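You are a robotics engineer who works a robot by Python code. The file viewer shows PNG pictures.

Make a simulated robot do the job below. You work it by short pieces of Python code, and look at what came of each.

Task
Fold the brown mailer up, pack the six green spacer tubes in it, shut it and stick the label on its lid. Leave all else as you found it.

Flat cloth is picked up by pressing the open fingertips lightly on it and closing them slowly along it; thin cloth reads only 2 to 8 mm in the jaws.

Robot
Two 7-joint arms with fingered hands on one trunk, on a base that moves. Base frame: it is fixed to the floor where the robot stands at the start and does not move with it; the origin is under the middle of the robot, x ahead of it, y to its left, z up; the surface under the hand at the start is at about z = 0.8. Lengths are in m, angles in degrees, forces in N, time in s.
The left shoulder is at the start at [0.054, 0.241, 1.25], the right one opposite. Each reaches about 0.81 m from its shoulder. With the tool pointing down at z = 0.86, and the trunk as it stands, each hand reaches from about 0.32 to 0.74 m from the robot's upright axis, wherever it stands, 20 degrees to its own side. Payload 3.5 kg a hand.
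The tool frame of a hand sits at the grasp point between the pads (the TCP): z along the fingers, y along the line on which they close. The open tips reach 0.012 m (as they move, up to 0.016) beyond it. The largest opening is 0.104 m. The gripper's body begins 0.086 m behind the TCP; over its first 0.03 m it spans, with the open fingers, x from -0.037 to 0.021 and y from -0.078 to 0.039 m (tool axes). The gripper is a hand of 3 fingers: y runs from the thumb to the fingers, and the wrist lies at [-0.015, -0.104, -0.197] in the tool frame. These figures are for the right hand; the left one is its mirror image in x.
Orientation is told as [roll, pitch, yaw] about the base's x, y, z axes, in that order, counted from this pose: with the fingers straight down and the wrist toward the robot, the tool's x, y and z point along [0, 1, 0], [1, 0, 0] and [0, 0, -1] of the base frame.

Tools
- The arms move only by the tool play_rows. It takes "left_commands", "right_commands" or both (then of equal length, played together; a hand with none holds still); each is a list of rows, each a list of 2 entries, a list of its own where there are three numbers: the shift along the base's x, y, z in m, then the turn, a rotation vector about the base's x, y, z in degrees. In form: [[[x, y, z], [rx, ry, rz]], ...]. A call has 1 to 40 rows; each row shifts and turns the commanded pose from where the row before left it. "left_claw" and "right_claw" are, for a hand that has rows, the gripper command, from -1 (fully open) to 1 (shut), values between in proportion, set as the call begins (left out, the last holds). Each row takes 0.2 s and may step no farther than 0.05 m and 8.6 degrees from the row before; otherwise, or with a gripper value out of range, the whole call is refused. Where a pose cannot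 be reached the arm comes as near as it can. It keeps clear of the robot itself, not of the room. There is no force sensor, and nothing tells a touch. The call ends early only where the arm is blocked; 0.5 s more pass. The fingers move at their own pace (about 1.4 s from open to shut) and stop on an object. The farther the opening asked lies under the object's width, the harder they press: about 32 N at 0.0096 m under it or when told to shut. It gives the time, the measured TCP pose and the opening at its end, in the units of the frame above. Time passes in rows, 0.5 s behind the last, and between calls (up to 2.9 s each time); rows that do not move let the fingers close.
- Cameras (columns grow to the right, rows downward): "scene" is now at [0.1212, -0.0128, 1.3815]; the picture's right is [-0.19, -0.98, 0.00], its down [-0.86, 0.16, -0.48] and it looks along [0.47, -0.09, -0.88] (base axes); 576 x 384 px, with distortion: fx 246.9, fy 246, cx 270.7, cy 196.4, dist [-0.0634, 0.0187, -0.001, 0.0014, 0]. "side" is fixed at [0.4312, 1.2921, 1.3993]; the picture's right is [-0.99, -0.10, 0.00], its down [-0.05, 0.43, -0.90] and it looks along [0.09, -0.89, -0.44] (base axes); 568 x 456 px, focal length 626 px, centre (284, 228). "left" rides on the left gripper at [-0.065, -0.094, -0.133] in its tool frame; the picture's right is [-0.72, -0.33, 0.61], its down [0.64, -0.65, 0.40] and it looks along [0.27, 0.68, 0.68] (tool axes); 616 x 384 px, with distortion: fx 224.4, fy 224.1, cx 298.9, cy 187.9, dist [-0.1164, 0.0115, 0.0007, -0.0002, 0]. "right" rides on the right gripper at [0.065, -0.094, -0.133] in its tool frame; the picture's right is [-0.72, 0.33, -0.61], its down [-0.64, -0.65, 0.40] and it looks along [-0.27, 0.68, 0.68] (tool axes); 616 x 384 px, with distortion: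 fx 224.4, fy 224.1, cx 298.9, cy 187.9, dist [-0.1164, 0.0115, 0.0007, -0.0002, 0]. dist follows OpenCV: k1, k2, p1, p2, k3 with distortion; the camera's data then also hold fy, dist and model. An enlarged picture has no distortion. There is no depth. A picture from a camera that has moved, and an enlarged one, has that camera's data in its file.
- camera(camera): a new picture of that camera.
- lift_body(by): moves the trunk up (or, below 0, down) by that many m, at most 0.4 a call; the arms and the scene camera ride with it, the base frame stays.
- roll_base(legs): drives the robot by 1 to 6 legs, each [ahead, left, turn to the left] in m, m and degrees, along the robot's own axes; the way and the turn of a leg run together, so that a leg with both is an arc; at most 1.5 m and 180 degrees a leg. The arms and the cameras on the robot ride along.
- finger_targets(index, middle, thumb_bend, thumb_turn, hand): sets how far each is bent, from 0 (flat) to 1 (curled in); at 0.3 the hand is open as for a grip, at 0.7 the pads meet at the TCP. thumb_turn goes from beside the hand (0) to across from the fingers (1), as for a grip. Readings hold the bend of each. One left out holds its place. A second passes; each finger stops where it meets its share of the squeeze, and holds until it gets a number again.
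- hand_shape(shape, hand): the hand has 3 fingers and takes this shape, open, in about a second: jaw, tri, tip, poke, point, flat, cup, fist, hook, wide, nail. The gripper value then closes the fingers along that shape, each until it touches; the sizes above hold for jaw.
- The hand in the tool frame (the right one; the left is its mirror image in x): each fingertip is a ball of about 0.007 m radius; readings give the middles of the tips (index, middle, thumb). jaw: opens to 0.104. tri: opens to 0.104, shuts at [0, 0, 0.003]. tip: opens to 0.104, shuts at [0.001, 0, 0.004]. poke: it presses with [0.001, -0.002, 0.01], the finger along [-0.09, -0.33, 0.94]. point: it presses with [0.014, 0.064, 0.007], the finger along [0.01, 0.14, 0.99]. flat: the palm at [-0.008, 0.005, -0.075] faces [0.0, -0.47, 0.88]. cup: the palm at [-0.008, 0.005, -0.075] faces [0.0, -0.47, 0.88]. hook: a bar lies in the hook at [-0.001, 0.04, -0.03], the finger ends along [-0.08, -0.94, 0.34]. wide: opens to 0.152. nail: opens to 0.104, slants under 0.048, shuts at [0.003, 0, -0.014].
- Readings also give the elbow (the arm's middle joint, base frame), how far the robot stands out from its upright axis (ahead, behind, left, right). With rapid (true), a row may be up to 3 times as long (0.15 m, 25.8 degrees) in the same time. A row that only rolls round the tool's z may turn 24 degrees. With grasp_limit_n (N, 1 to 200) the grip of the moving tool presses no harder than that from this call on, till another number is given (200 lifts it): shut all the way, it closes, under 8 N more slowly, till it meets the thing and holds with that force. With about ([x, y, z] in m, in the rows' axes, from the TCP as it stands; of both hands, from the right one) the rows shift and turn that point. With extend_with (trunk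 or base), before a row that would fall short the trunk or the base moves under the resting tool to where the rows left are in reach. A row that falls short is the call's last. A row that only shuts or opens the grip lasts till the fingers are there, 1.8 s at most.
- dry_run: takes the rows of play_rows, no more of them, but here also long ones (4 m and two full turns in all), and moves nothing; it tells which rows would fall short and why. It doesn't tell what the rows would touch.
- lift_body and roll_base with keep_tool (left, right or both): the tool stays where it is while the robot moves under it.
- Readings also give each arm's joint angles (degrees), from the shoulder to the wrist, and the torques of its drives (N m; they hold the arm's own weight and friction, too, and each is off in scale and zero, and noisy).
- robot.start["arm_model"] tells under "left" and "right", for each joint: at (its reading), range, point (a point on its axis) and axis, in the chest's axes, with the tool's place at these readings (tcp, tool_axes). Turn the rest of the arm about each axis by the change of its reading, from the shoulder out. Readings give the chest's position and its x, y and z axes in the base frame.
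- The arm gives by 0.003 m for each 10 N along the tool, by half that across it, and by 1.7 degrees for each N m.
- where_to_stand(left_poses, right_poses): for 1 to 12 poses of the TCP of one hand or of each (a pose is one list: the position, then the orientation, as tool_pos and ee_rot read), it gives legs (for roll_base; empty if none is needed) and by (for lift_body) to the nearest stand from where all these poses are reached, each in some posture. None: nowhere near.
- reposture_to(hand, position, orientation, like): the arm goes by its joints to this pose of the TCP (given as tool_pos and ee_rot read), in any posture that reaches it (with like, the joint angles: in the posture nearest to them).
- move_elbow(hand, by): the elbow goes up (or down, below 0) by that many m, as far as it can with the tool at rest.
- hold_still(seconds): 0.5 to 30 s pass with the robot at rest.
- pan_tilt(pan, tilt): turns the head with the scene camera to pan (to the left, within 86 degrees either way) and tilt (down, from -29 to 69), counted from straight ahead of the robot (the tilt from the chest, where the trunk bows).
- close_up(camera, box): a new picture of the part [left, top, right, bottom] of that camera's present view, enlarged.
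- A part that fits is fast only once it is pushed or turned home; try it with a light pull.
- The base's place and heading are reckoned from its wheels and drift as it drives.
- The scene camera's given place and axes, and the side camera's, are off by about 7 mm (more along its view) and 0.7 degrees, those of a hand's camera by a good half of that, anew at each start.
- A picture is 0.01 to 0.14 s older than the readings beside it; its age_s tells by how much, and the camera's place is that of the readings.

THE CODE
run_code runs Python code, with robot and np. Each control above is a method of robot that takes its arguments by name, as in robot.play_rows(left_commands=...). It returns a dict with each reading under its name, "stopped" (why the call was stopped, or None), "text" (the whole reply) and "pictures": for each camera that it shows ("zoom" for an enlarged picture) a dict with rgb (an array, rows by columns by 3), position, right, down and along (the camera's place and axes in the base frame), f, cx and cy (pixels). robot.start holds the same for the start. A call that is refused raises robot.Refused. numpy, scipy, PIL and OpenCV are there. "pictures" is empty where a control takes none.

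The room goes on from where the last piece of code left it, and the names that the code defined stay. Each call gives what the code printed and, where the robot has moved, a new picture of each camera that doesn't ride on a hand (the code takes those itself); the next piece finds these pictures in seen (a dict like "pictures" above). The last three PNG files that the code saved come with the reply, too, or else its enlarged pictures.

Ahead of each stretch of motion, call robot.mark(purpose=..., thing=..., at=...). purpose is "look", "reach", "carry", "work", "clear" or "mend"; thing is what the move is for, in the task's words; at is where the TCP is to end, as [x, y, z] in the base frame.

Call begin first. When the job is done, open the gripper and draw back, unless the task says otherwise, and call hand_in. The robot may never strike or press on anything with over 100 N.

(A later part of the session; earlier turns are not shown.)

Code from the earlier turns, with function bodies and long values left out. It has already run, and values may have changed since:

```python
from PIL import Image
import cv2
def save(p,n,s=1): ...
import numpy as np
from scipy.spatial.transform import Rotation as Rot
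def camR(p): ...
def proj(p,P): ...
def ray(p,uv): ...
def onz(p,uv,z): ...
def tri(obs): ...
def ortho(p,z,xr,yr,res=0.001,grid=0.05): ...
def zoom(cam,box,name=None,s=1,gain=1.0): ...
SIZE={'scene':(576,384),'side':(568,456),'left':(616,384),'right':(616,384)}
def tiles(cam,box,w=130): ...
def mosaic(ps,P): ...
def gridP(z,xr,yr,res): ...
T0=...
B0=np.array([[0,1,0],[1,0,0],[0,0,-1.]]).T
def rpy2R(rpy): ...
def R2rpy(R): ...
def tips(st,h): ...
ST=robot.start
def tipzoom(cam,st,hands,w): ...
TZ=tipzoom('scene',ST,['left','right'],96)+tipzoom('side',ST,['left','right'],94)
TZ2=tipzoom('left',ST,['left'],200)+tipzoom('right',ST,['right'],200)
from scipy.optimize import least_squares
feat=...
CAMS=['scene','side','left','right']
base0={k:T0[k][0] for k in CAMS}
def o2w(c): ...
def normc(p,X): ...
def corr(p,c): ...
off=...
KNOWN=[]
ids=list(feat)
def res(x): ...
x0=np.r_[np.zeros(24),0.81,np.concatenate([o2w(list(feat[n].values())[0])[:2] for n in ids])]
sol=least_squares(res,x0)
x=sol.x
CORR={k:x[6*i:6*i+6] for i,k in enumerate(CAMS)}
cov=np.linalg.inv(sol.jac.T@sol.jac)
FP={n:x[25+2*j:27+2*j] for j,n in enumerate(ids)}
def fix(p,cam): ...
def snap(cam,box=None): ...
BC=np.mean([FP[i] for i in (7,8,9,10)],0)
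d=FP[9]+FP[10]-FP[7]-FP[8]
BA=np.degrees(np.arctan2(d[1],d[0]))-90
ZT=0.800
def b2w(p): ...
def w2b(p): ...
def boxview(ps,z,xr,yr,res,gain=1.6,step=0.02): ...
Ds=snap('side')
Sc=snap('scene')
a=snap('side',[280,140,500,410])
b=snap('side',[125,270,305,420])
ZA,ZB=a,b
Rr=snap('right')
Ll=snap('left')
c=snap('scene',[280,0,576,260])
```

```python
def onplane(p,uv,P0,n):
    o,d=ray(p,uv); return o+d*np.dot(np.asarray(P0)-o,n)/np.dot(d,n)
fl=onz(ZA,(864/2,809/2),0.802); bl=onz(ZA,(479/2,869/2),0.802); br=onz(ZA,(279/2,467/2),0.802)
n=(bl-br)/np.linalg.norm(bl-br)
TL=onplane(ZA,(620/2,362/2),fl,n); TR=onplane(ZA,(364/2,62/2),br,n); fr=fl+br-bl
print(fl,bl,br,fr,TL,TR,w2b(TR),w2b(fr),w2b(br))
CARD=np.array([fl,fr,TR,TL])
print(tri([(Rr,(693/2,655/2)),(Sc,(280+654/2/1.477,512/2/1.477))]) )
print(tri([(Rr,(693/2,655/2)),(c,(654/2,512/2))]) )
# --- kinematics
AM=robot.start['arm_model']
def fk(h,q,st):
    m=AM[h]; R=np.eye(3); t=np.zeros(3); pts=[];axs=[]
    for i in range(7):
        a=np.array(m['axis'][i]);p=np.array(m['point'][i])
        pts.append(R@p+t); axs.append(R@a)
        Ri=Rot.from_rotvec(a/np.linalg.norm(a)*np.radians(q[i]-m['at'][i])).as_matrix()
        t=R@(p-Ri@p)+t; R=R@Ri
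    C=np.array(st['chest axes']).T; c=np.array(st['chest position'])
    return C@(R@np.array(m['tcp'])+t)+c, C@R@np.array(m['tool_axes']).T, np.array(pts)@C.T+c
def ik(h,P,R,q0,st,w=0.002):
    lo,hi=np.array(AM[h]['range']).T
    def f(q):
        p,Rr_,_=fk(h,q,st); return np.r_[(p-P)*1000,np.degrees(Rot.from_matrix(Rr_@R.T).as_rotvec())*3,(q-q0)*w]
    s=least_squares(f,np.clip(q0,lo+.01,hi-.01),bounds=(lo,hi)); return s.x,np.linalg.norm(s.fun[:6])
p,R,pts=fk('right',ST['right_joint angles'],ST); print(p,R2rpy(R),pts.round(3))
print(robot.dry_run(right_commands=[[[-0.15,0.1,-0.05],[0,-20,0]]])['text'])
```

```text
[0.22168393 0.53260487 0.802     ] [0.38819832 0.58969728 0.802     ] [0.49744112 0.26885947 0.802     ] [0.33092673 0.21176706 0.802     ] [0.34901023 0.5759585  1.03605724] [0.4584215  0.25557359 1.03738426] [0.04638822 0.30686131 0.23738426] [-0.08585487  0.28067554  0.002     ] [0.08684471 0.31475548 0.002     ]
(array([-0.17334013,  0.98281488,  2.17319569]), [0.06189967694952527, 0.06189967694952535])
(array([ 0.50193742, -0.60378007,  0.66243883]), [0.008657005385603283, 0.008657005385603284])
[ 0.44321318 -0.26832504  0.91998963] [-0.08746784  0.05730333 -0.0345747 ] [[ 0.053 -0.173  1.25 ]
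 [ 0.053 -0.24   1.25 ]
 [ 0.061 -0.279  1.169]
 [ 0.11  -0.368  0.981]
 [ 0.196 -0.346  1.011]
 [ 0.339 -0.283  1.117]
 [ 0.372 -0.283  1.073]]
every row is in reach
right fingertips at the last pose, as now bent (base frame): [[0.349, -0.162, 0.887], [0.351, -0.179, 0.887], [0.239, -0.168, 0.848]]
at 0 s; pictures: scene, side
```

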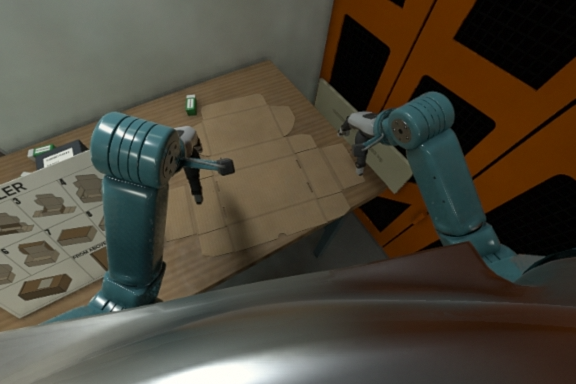

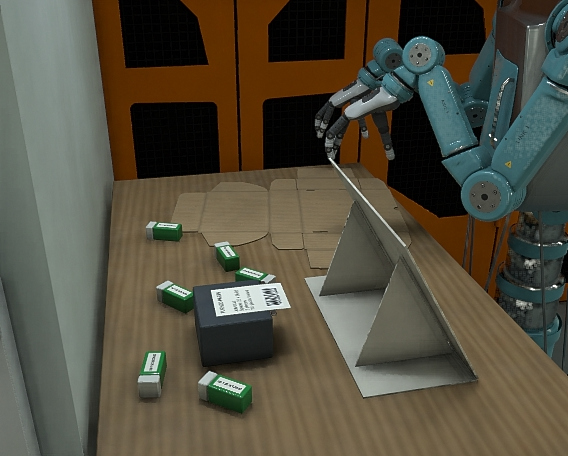

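```python
from scipy.spatial.transform import Slerp
np.set_printoptions(precision=4,suppress=True,linewidth=150)
def Rz(a): return Rot.from_euler('z',a,degrees=True).as_matrix()
def Ry(a): return Rot.from_euler('y',a,degrees=True).as_matrix()
def Rx(a): return Rot.from_euler('x',a,degrees=True).as_matrix()
def ori(yaw,pitch=0,roll=0):
    # box frame; pitch>0: fingertips swing forward (tool +y side rises); roll about the hand's forward axis
    return Rz(BA+yaw)@Ry(-pitch)@Rx(roll)@B0
def mm(*a): return b2w(np.array(a if len(a)==3 else a[0],float)/1000)
CMD={'left':[np.array([0.4012,0.0806,0.987]),rpy2R([0,0,0])],'right':[np.array([0.4438,-0.2675,0.9204]),rpy2R([0,0,0])]}
def segn(a,b,v,w):
    return max(1,int(np.ceil(max(np.linalg.norm(b[0]-a[0])/v,np.degrees(Rot.from_matrix(b[1]@a[1].T).magnitude())/w)-1e-6)))
def interp(a,b,s):
    rv=Rot.from_matrix(b[1]@a[1].T).as_rotvec(); return [a[0]+(b[0]-a[0])*s,Rot.from_rotvec(rv*s).as_matrix()@a[1]]
def path(h,wps,v=0.035,w=7.5,start=None):
    cur=start or CMD[h]; out=[]
    for wp in wps:
        vv=wp[2] if len(wp)>2 else v
        n=segn(cur,wp,vv,w); out+=[interp(cur,wp,(i+1)/n) for i in range(n)]; cur=wp
    return out
def torows(h,ps,start=None):
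    cur=start or CMD[h]; rows=[]
    for p in ps:
        rows.append([[float(x) for x in p[0]-cur[0]],[float(x) for x in np.degrees(Rot.from_matrix(p[1]@cur[1].T).as_rotvec())]]); cur=p
    return rows
def carddist(P):
    a=CARD[0]; e1=CARD[1]-a; e2=CARD[3]-a
    s=np.clip((P-a)@e1/(e1@e1),0,1); t=np.clip((P-a)@e2/(e2@e2),0,1)
    return np.linalg.norm(P-(a+s[:,None]*e1+t[:,None]*e2),axis=1)
def armclear(h,q,st):
    p,R,pts=fk(h,q,st); sx=1 if h=='right' else -1
    T=lambda v:p+R@np.array([v[0]*sx,v[1],v[2]])
    segs=[(pts[1],pts[3],.06),(pts[3],pts[5],.06),(pts[5],T([-.005,-.058,-.135]),.05),(T([-.005,-.058,-.135]),T([0,.031,-.082]),.028),(T([0,.031,-.082]),T([0,.06,0]),.02),(T([0,-.04,-.09]),T([0,-.06,0]),.018),(T([0,-.07,-.15]),T([.065,-.094,-.133]),.02)]
    s=np.linspace(0,1,12)[:,None]
    return min((carddist(a+(b-a)*s)-r).min() for a,b,r in segs),pts[3]
def check(h,ps,st=None,verbose=True,dry=True):
    st=st or ST; q=np.array(st[h+'_joint angles']); worst=9; em=0
    for p in ps:
        q,e=ik(h,p[0],p[1],q,st); c,el=armclear(h,q,st); worst=min(worst,c); em=max(em,e)
    if verbose: print(h,'n',len(ps),'q',q.round(0),'err %.1f'%em,'card clear %.3f'%worst,'elbow',el.round(2))
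    if dry:
        k=max(1,int(np.ceil(len(ps)/40))); pp=ps[k-1::k] if len(ps)%k==0 else ps[k-1::k]+[ps[-1]]
        print('   dry:',robot.dry_run(**{h+'_commands':torows(h,pp[:40])})['text'].split('fingertips at')[0][:600])
    return q
for yaw in (-30,-45,-70): check('left',path('left',[(mm(60,60,12),ori(yaw))]))
for yaw,pit in ((0,0),(0,20),(0,40),(20,20)): check('right',path('right',[(mm(-140,-20,30),ori(yaw,pit))]))
```

```text
left n 7 q [ 26.  -1. -34.  85.   3. -66.  14.] err 0.0 card clear 0.089 elbow [0.18 0.22 0.98]
   dry: every row is in reach
left 
left n 7 q [ 29.   2. -34.  83.  17. -64.  -4.] err 0.0 card clear 0.068 elbow [0.2  0.24 0.98]
   dry: every row is in reach
left 
left n 9 q [ 35.   4. -32.  74.  39. -66. -35.] err 0.0 card clear 0.039 elbow [0.22 0.24 1.  ]
   dry: every row is in reach
left 
right n 7 q [ -8.  13. -36. 129. -16. -78.  29.] err 0.0 card clear 0.282 elbow [ 0.   -0.29  0.96]
   dry: every row is in reach
right 
right n 7 q [-26.  10. -31. 127. -36. -44.  34.] err 0.0 card clear 0.284 elbow [-0.08 -0.28  0.98]
   dry: every row is in reach
right 
right n 7 q [-41. -12. -12. 116. -41.   5.  22.] err 0.0 card clear 0.287 elbow [-0.14 -0.17  1.03]
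   dry: every row is in reach
right 
right n 7 q [-22.  22. -27. 129.  -4. -38.  10.] err 0.0 card clear 0.265 elbow [-0.05 -0.34  0.98]
   dry: every row is in reach
right
at 0 s; pictures: scene, side
```

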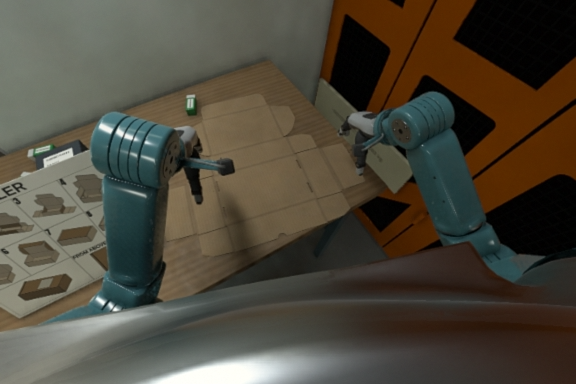

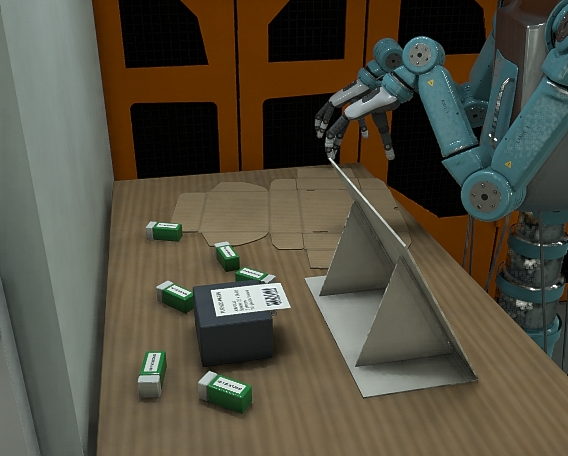

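```python
def show(st,hands=('left','right')):
    for h in hands:
        p=np.array(st[h+'_tool_pos']); R=rpy2R(st[h+'_ee_rot'])
        print(h,'tcp(box)',(w2b(p)*1000).round(1),'dev',((w2b(p)-w2b(CMD[h][0]))*1000).round(1),'rotdev',np.degrees(Rot.from_matrix(R@CMD[h][1].T).as_rotvec()).round(1),'w',st[h+'_gripper_width'],st[h+'_shape'],st[h+'_bend'])
        print('    tips(box)',(w2b(tips(st,h))*1000).round(1).tolist(),'q',st[h+'_joint angles'])
    if st['stopped']: print('STOPPED',st['stopped'])
def claw(w): return float(np.clip(1-2*w/0.104,-1,1))
def padto(ps,n,h):
    if len(ps)==n: return ps
    full=[CMD[h]]+list(ps); out=[]
    for i in range(1,n+1):
        s=i*len(ps)/n; k=min(int(s),len(ps)-1); out.append(interp(full[k],full[k+1],s-k))
    return out
def go(L=None,R=None,lc=None,rc=None,quiet=False,**kw):
    global ST
    n=max(len(L or []),len(R or [])); P={}
    if L: P['left']=padto(L,n,'left')
    if R: P['right']=padto(R,n,'right')
    for i in range(0,n,40):
        a=dict(kw)
        for h in P: a[h+'_commands']=torows(h,P[h][i:i+40])
        if i==0:
            if lc is not None: a['left_claw']=lc
            if rc is not None: a['right_claw']=rc
        ST=robot.play_rows(**a)
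        if ST['stopped']:
            print(ST['text'][:500])
            for h in P: CMD[h]=[np.array(ST[h+'_tool_pos']),rpy2R(ST[h+'_ee_rot'])]
            break
        for h in P: CMD[h]=[np.array(x) for x in P[h][i:i+40][-1][:2]]
    if not quiet: show(ST,list(P))
    return not ST['stopped']
def mark(purpose,thing,p): robot.mark(purpose=purpose,thing=thing,at=[round(float(x),3) for x in p])
def look(cam,centre,size,name,s=2,gain=1.5):
    full=snap(cam); W,H=SIZE[cam]; uv=proj(full,centre); d=np.dot(centre-full['position'],full['along'])
    w=min(W,max(W/6,size*full['f']/d)); h=w*H/W
    x=np.clip(uv[0]-w/2,0,W-w); y=np.clip(uv[1]-h/2,0,H-h)
    p=snap(cam,[x,y,x+w,y+h])
    if name:
        im=Image.fromarray(np.clip(p['rgb']*gain,0,255).astype(np.uint8)); im.resize((int(W*s),int(H*s)),Image.LANCZOS).save(name)
    return p
tR=(mm(-142,-45,45),ori(0))
mark('reach','brown mailer',tR[0])
ST=robot.hand_shape(shape='nail',hand='right')
go(L=path('left',[(mm(55,65,30),ori(-35)),(mm(55,65,16),ori(-35),0.01)]),R=path('right',[tR]),rc=claw(0.036))
print(ST['right_fingertips'])
look('side',tR[0]+[0,0,0.03],0.2,'a.png'); look('right',tR[0],0.2,'b.png'); look('left',tR[0],0.25,'c.png')
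```

```text
left tcp(box) [56.4 63.  16.2] dev [ 1.4 -2.   0.2] rotdev [0.  0.  0.1] w 0.1039 jaw [0.3, 0.3, 0.3, 0.97]
    tips(box) [[100.4, 24.3, 12.9], [110.2, 38.3, 12.3], [8.2, 96.8, 14.2]] q [33.5, 9.7, -47.4, 86.8, 14.3, -64.4, 21.1]
right tcp(box) [-142.1  -48.7   46.7] dev [-0.1 -3.7  1.7] rotdev [-0.1 -0.2 -0.1] w 0.0364 nail [0.68, 0.93, 0.47, 1.0]
    tips(box) [[-117.1, -46.4, 61.4], [-146.2, -57.5, 93.6], [-168.5, -46.5, 61.8]] q [-9.4, 15.9, -31.6, 134.5, -11.8, -80.4, 27.0]
[[0.0023, 0.025, -0.0146], [-0.0089, -0.0039, -0.0469], [0.0022, -0.0264, -0.0152]]
at 3 s; pictures: scene, side, a.png, b.png, c.png
```

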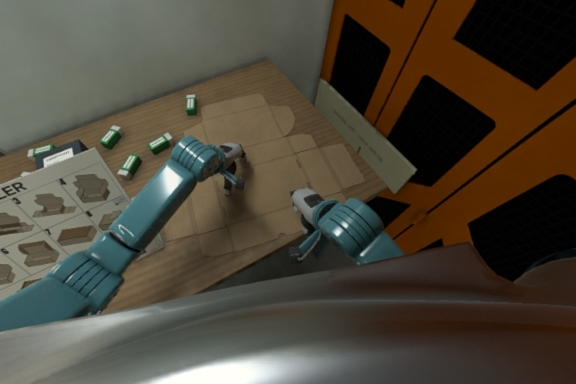

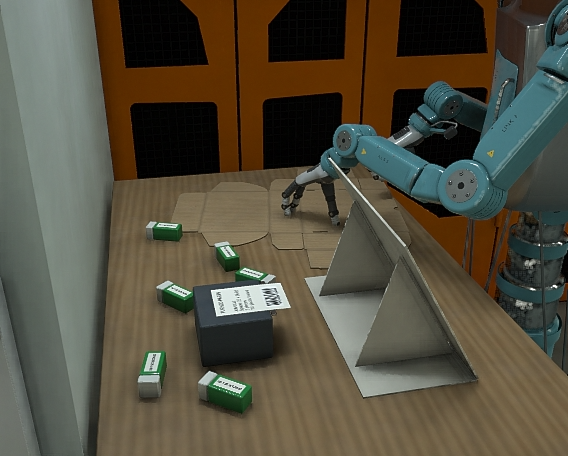

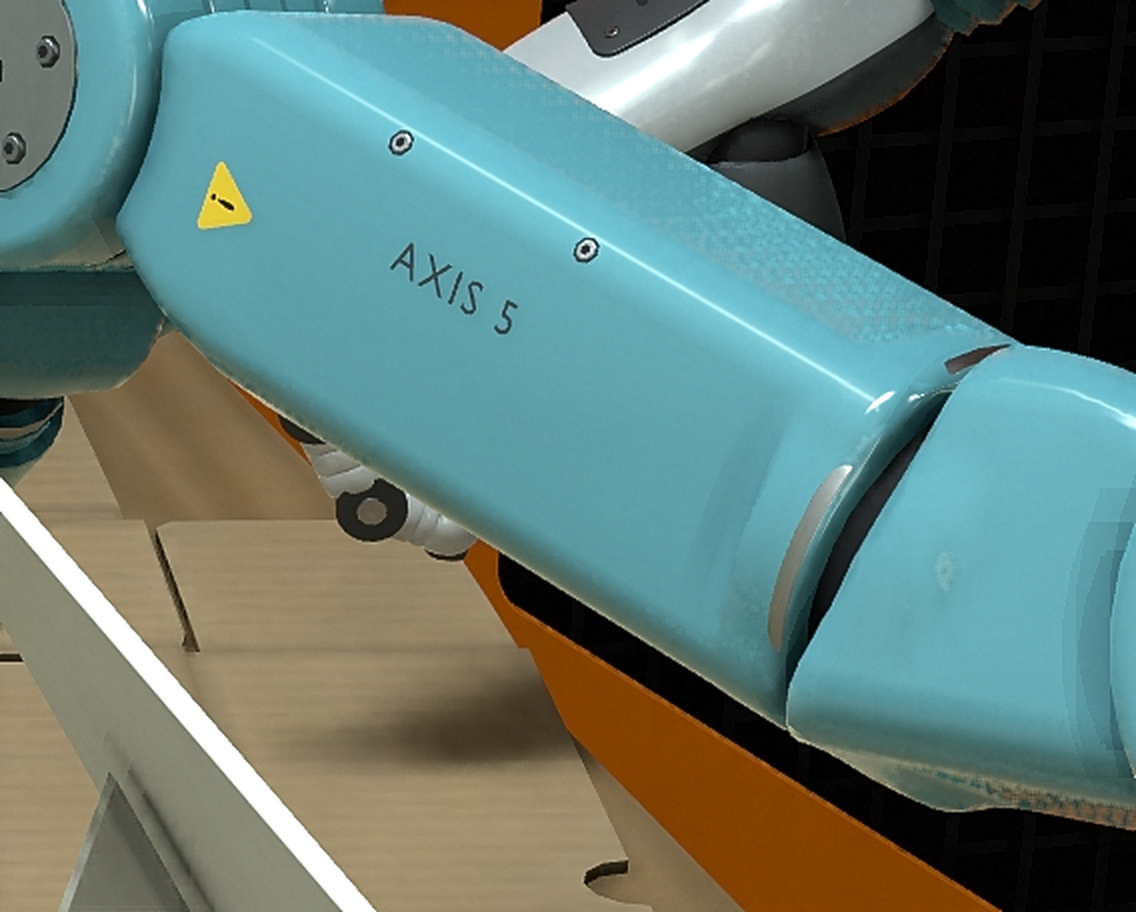

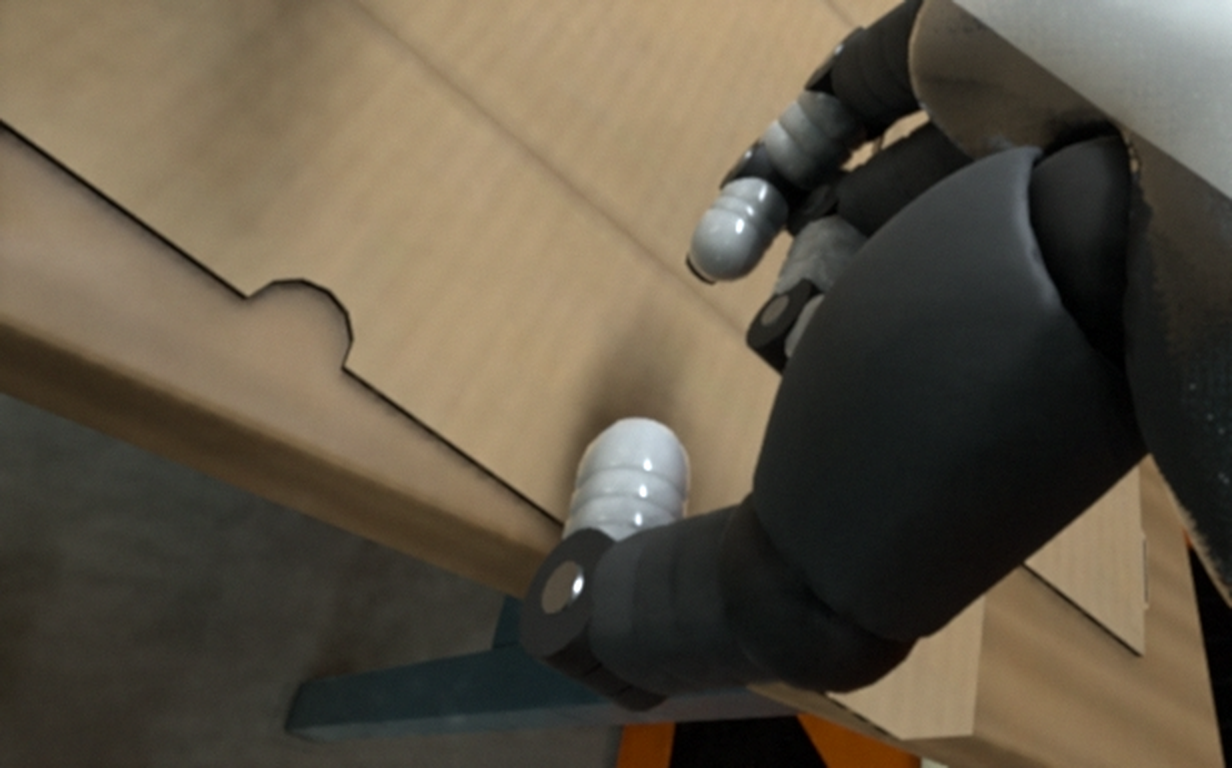

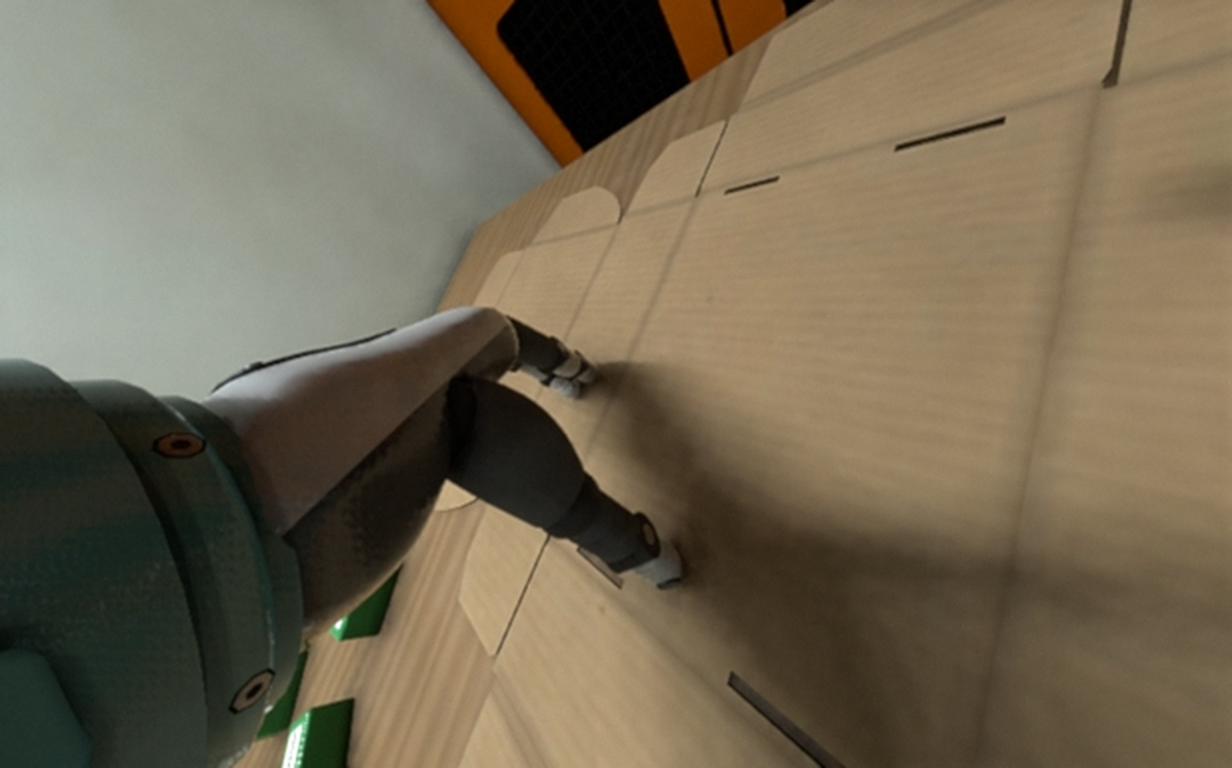

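```python
print(ST['text'])
r=robot.camera(camera='left'); print(r.keys()); print(r['text'])
d=robot.dry_run(right_commands=[[[0,0,0],[0,0,0]]],left_commands=[[[0,0,0],[0,0,0]]]); print(d['text']); print(d.keys())
print(tips(ST,'right'),tips(ST,'left'))
t=tips(ST,'right')
look('right',t[0],0.03,'a.png'); look('scene',t[0],0.1,'b.png'); look('right',t[2],0.06,'c.png');
```

```text
t: 3.0
left_tool_pos: [0.5013, 0.0153, 0.8162]
left_ee_rot: [0.0, 0.0, -27.1]
left_gripper_width: 0.1039
left_shape: jaw
left_bend: [0.3, 0.3, 0.3, 0.97]
left_fingertips: [[-0.0066, 0.0582, 0.0033], [0.0105, 0.0582, 0.0039], [0.0002, -0.0589, 0.002]]
left_joint angles: [33.5, 9.7, -47.4, 86.8, 14.3, -64.4, 21.1]
left_joint torques: [8.13, -2.61, 1.81, 3.82, -0.03, 0.82, 0.04]
left_elbow: [0.2111, 0.2706, 0.9947]
right_tool_pos: [0.3197, -0.1222, 0.8467]
right_ee_rot: [-0.1, -0.2, 7.7]
right_gripper_width: 0.0364
right_shape: nail
right_bend: [0.68, 0.93, 0.47, 1.0]
right_fingertips: [[0.0023, 0.025, -0.0146], [-0.0089, -0.0039, -0.0469], [0.0022, -0.0264, -0.0152]]
right_joint angles: [-9.4, 15.9, -31.6, 134.5, -11.8, -80.4, 27.0]
right_joint torques: [2.37, 0.61, 0.71, 5.74, -0.17, 0.5, -0.17]
right_elbow: [0.0014, -0.31, 0.9568]
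left joints allow a turn about the tool's z of: [90.0, -50.0]
right joints allow a turn about the tool's z of: [20.0, -300.0]
trunk travel left (down, up): [-0.346, 0.408]
robot x, y, heading: [-0.0026, 0.0016, -0.0]
stands out: [0.577, 0.24, 0.341, 0.377]
chest position: [0.0332, 0.0001, 1.2516]
chest axes: [[0.9956, 0.0, -0.0937], [0.0, 1.0, 0.0], [0.0937, 0.0, 0.9956]]
head pan, tilt: [-10.7, 61.4]
dict_keys(['stopped', 'text', 'taken', 'pictures'])
taken
every row is in reach
left fingertips at the last pose, as now bent (base frame): [[0.549, -0.015, 0.814], [0.558, 0.0, 0.813], [0.448, 0.044, 0.815]]
right fingertips at the last pose, as now bent (base frame): [[0.344, -0.114, 0.859], [0.316, -0.129, 0.892], [0.293, -0.121, 0.86]]
dict_keys(['stopped', 'text', 'every row is in reach', 'left fingertips at the last pose, as now bent (base frame)', 'right fingertips at the last pose, as now bent (base frame)', 'pictures'])
[[ 0.3441 -0.1166  0.8614]
 [ 0.3169 -0.1315  0.8936]
 [ 0.2932 -0.1235  0.8618]] [[ 0.5501 -0.0171  0.8129]
 [ 0.5579 -0.0019  0.8123]
 [ 0.449   0.0423  0.8142]]
at 3 s; pictures: scene, side, a.png, b.png, c.png
```

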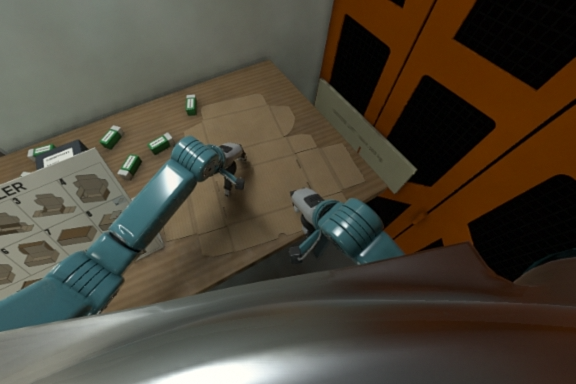

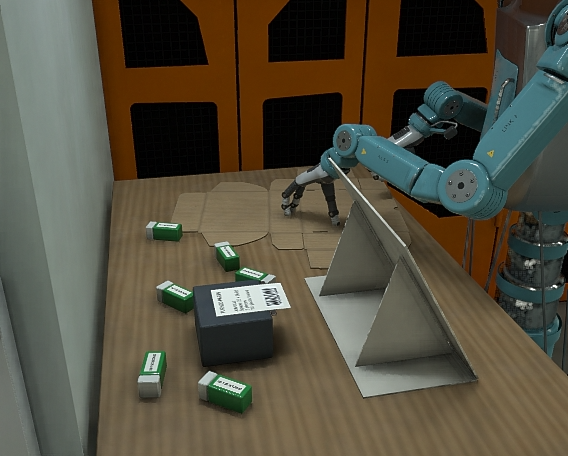

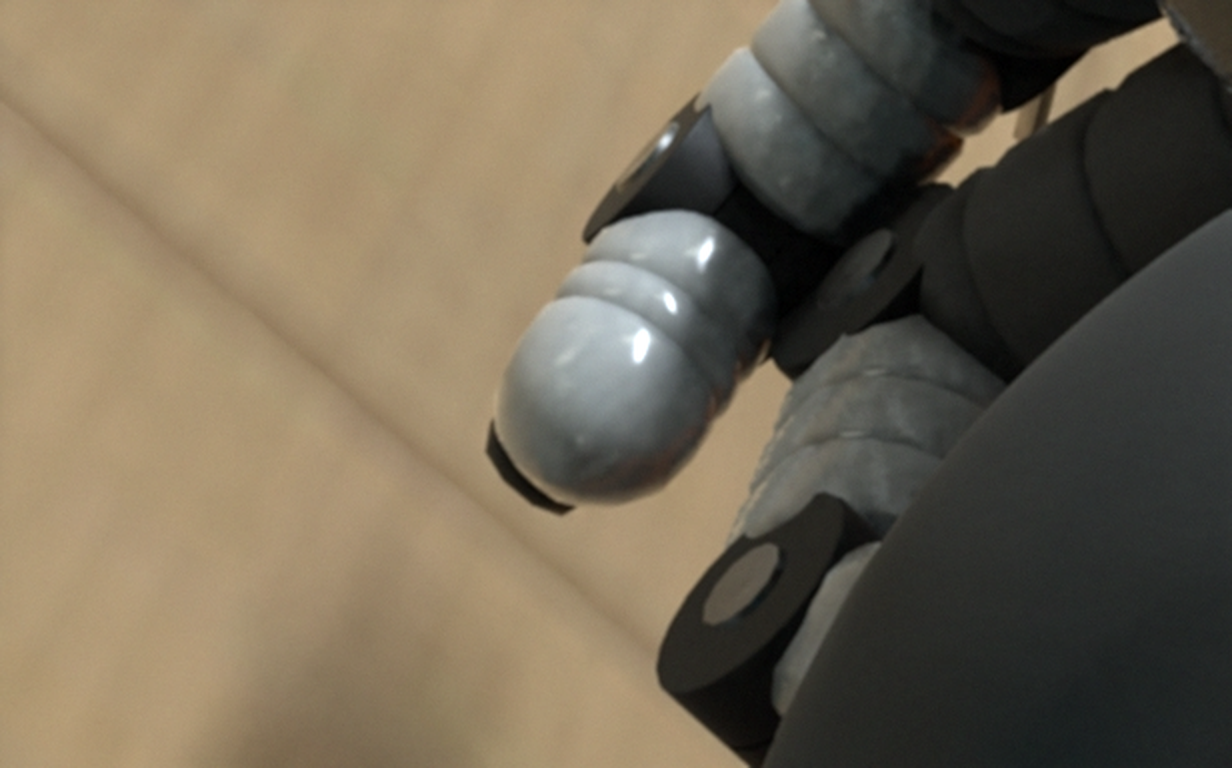

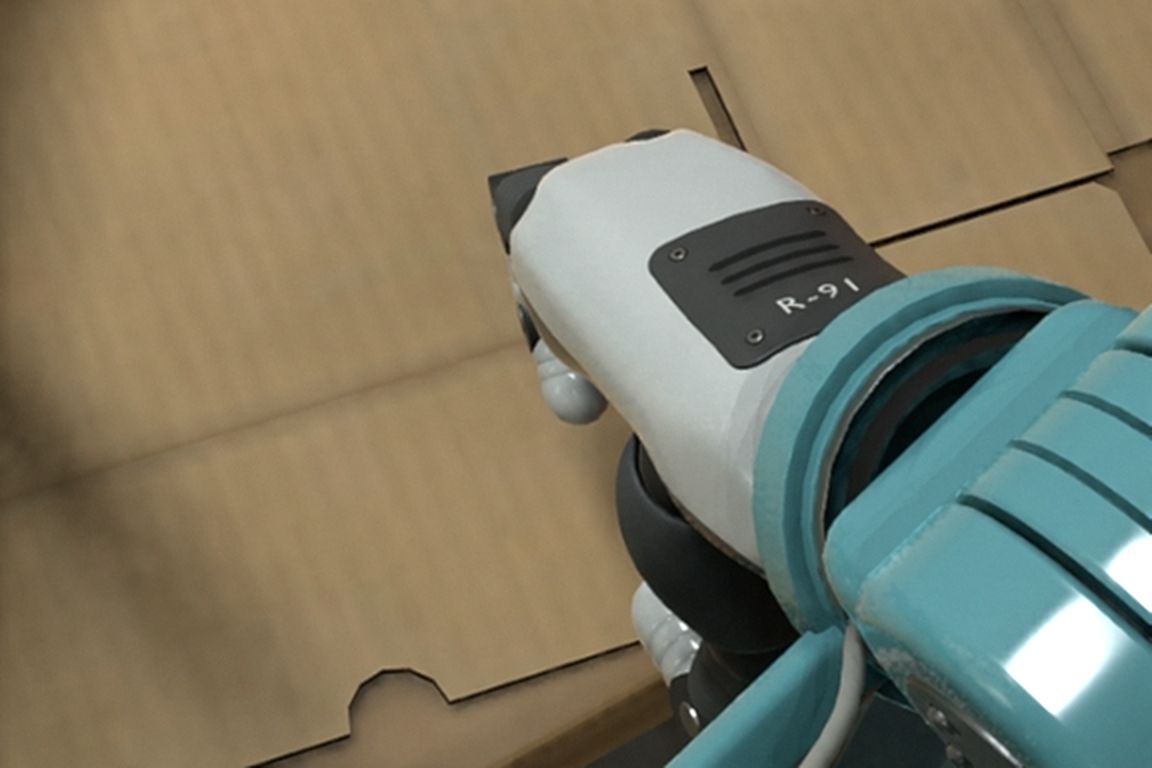

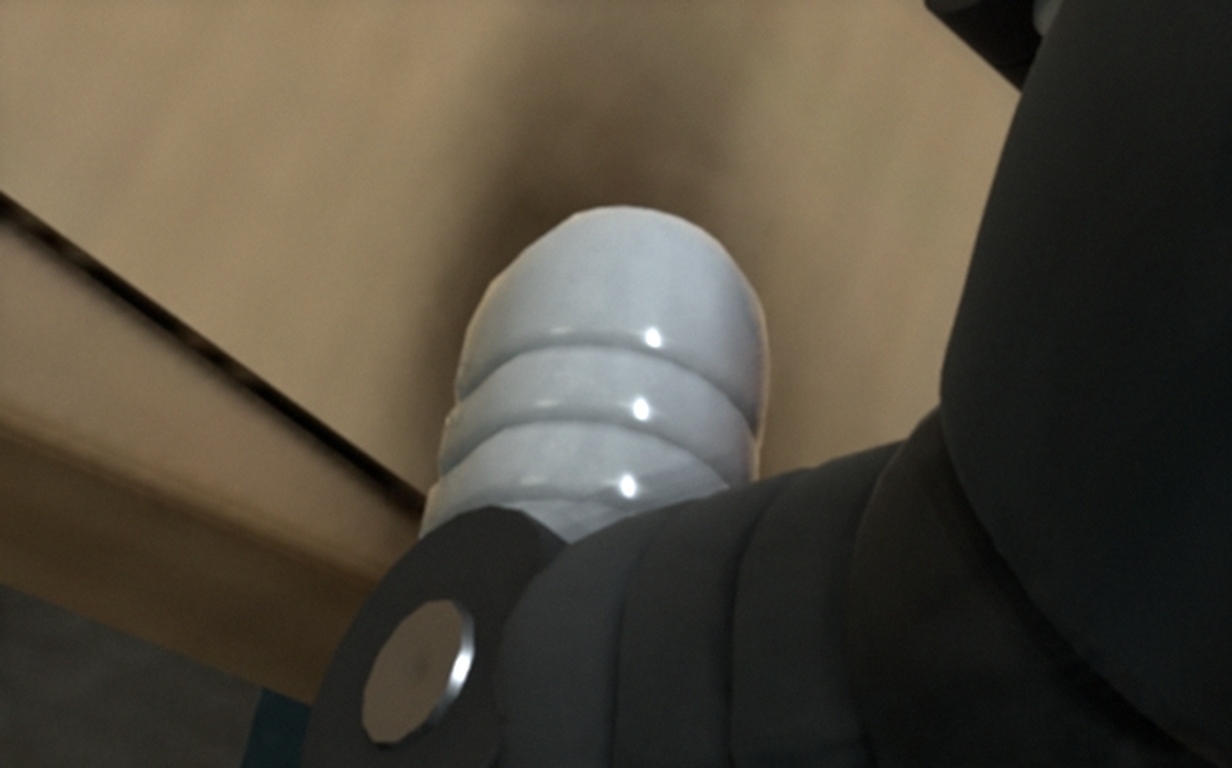

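```python
CAMT={}
for h in('left','right'):
    p=robot.start['pictures'][h]; R=rpy2R(robot.start[h+'_ee_rot']); CAMT[h]=(R.T@(p['position']-np.array(robot.start[h+'_tool_pos'])),camR(p)@R)
def nowpose(h):
    p=robot.camera(camera=h)['pictures'][h]; R=camR(p).T@CAMT[h][1]
    U,_,V=np.linalg.svd(R); R=U@V
    return p['position']-R@CAMT[h][0],R
for h in('left','right'):
    p,R=nowpose(h); print(h,(w2b(p)-w2b(CMD[h][0]))*1000)
def at(tip,P,R): return (np.asarray(P)-R@np.asarray(tip),R)
TH=np.array(ST['right_fingertips'][2])
R1=ori(0,15)
tR=at(TH,mm(-160,-20,12),R1)
mark('reach','brown mailer',tR[0])
go(L=path('left',[(mm(55,65,11),ori(-35),0.003)]),R=path('right',[at(TH,mm(-162,-22,25),R1),tR+(0.007,)]))
for h in('left','right'):
    p,R=nowpose(h); print(h,(w2b(p)-w2b(CMD[h][0]))*1000)
print(ST['left_fingertips'],ST['left_joint torques'])
t=tips(ST,'right')
look('right',t[2],0.1,'a.png'); look('side',t[2],0.1,'b.png');
```

```text
left [ 0.1782  0.0395 -1.9454]
right [-0.3338 -2.7534  1.6483]
left tcp(box) [55.6 64.5 13.7] dev [ 0.6 -0.5  2.7] rotdev [-0.2 -0.4  0.1] w 0.1035 jaw [0.3, 0.3, 0.3, 0.97]
    tips(box) [[99.6, 25.8, 10.9], [109.4, 39.9, 10.3], [7.4, 98.3, 11.2]] q [33.1, 9.8, -47.3, 86.6, 13.8, -63.4, 21.2]
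right tcp(box) [-131.1  -25.3    4.6] dev [-0.6 -3.1  0.4] rotdev [-0.2  0.1 -0. ] w 0.0363 nail [0.67, 0.93, 0.47, 1.0]
    tips(box) [[-110.7, -22.9, 25.1], [-146.9, -34.0, 48.9], [-160.5, -23.0, 12.5]] q [-18.1, 14.7, -34.8, 123.1, -31.8, -51.8, 38.6]
left [0.8046 0.5045 0.8858]
right [ 0.4118 -3.6406  0.5393]
[[-0.0066, 0.0582, 0.0033], [0.0105, 0.0582, 0.0039], [0.0002, -0.0589, 0.002]] [6.78, -1.43, 1.2, 2.86, 0.09, 0.37, 0.03]
at 4 s; pictures: scene, side, a.png, b.png
```

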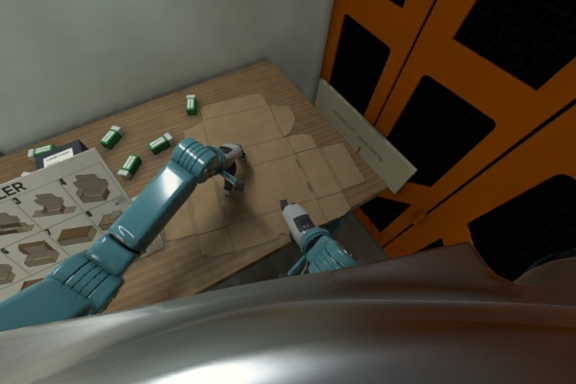

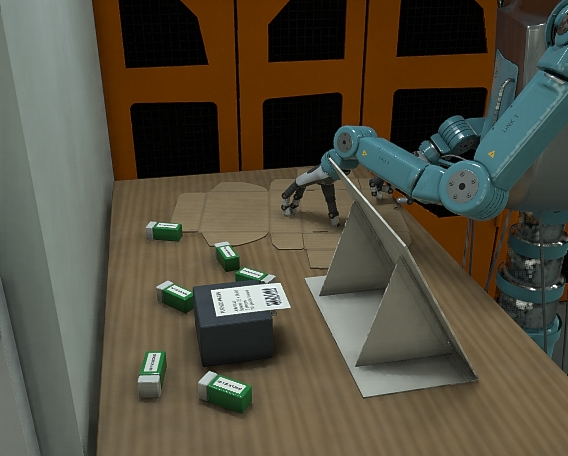

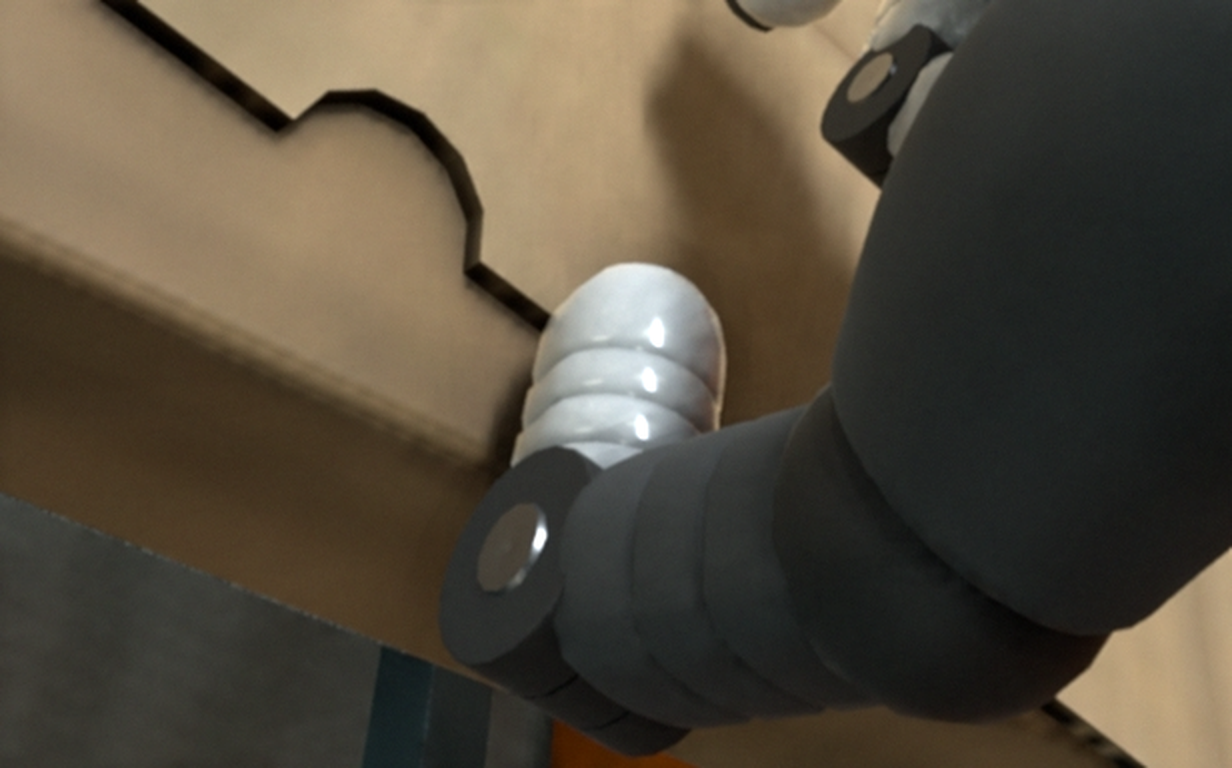

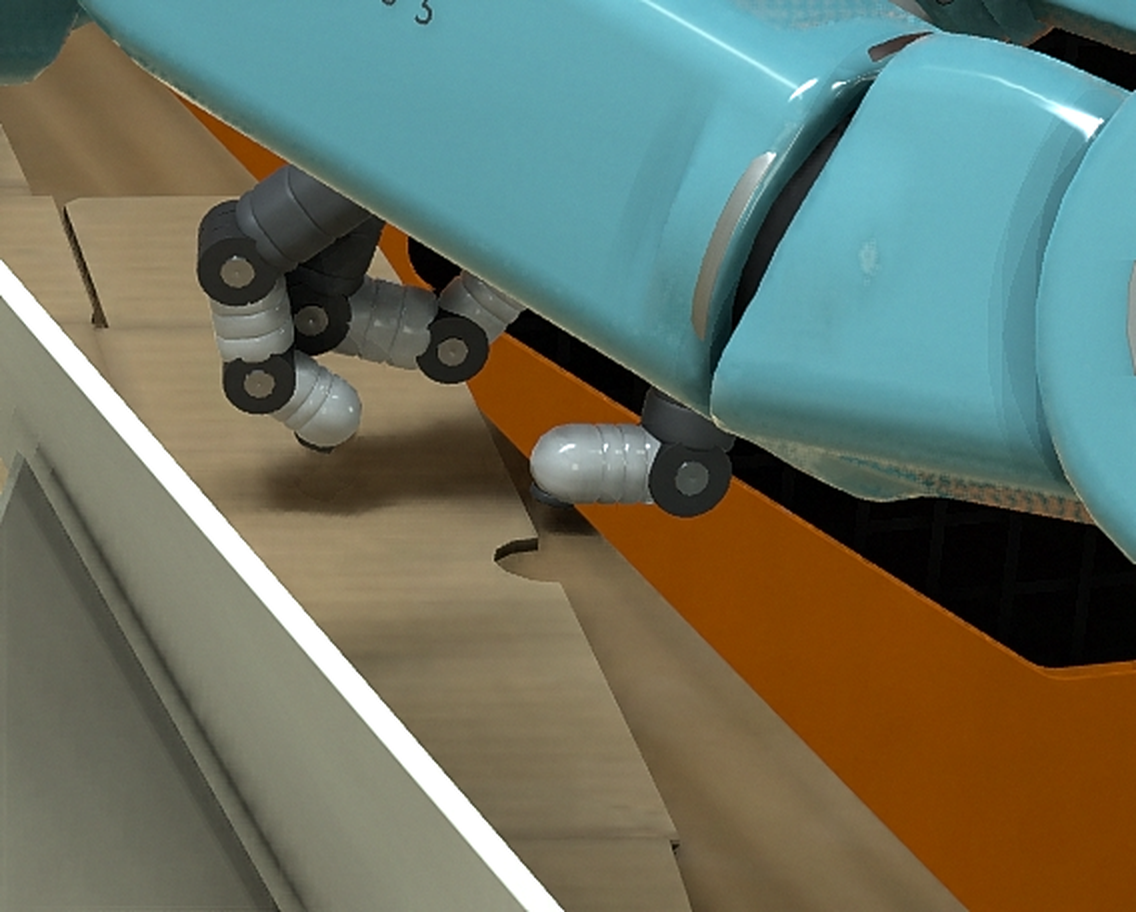

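```python
R1=ori(0,4)
def edgeF(a,r=72.3): return np.array([-79-r*np.cos(np.radians(a)),-20,1.5+r*np.sin(np.radians(a))])
offs=np.array([-6.3,0,7.3])
wps=[at(TH,mm(-160,-20,8.3),R1)+(0.003,),at(TH,mm(-155,-20,8.3),R1)+(0.002,)]
wps+=[at(TH,mm(edgeF(a,69.7)+offs),R1) for a in (2,5,9,14,20)]
mark('work','brown mailer',wps[-1][0])
go(L=[(mm(55,65,9),ori(-35))],R=path('right',wps[:1]))
look('side',tips(ST,'right')[2],0.1,'a.png')
go(R=path('right',wps[1:]))
t=tips(ST,'right')
look('side',t[2],0.1,'b.png'); look('right',t[2],0.15,'c.png');
```

```text
left tcp(box) [56.1 64.3 13.6] dev [ 1.1 -0.7  4.6] rotdev [-0.4 -1.   0.3] w 0.1037 jaw [0.3, 0.3, 0.3, 0.97]
    tips(box) [[100.3, 25.7, 11.4], [110.0, 39.8, 10.8], [7.8, 97.9, 10.5]] q [32.9, 9.8, -47.3, 86.7, 13.3, -63.0, 21.5]
right tcp(box) [-133.1  -24.6   -5.3] dev [-0.5 -2.4 -0.3] rotdev [ 0.  -0.2 -0.2] w 0.0363 nail [0.67, 0.93, 0.47, 1.0]
    tips(box) [[-109.3, -22.4, 11.1], [-140.5, -33.5, 41.2], [-160.6, -22.3, 7.9]] q [-12.1, 13.3, -34.5, 122.9, -20.1, -65.2, 31.9]
right tcp(box) [-124.5  -23.1   19.3] dev [-1.1 -0.9 -0. ] rotdev [ 0.  -0.2 -0.2] w 0.0359 nail [0.67, 0.93, 0.47, 1.0]
    tips(box) [[-100.6, -20.8, 35.7], [-131.8, -31.9, 65.8], [-151.9, -20.8, 32.5]] q [-9.4, 13.1, -35.0, 126.1, -18.4, -70.6, 30.6]
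at 7 s; pictures: scene, side, a.png, b.png, c.png
```

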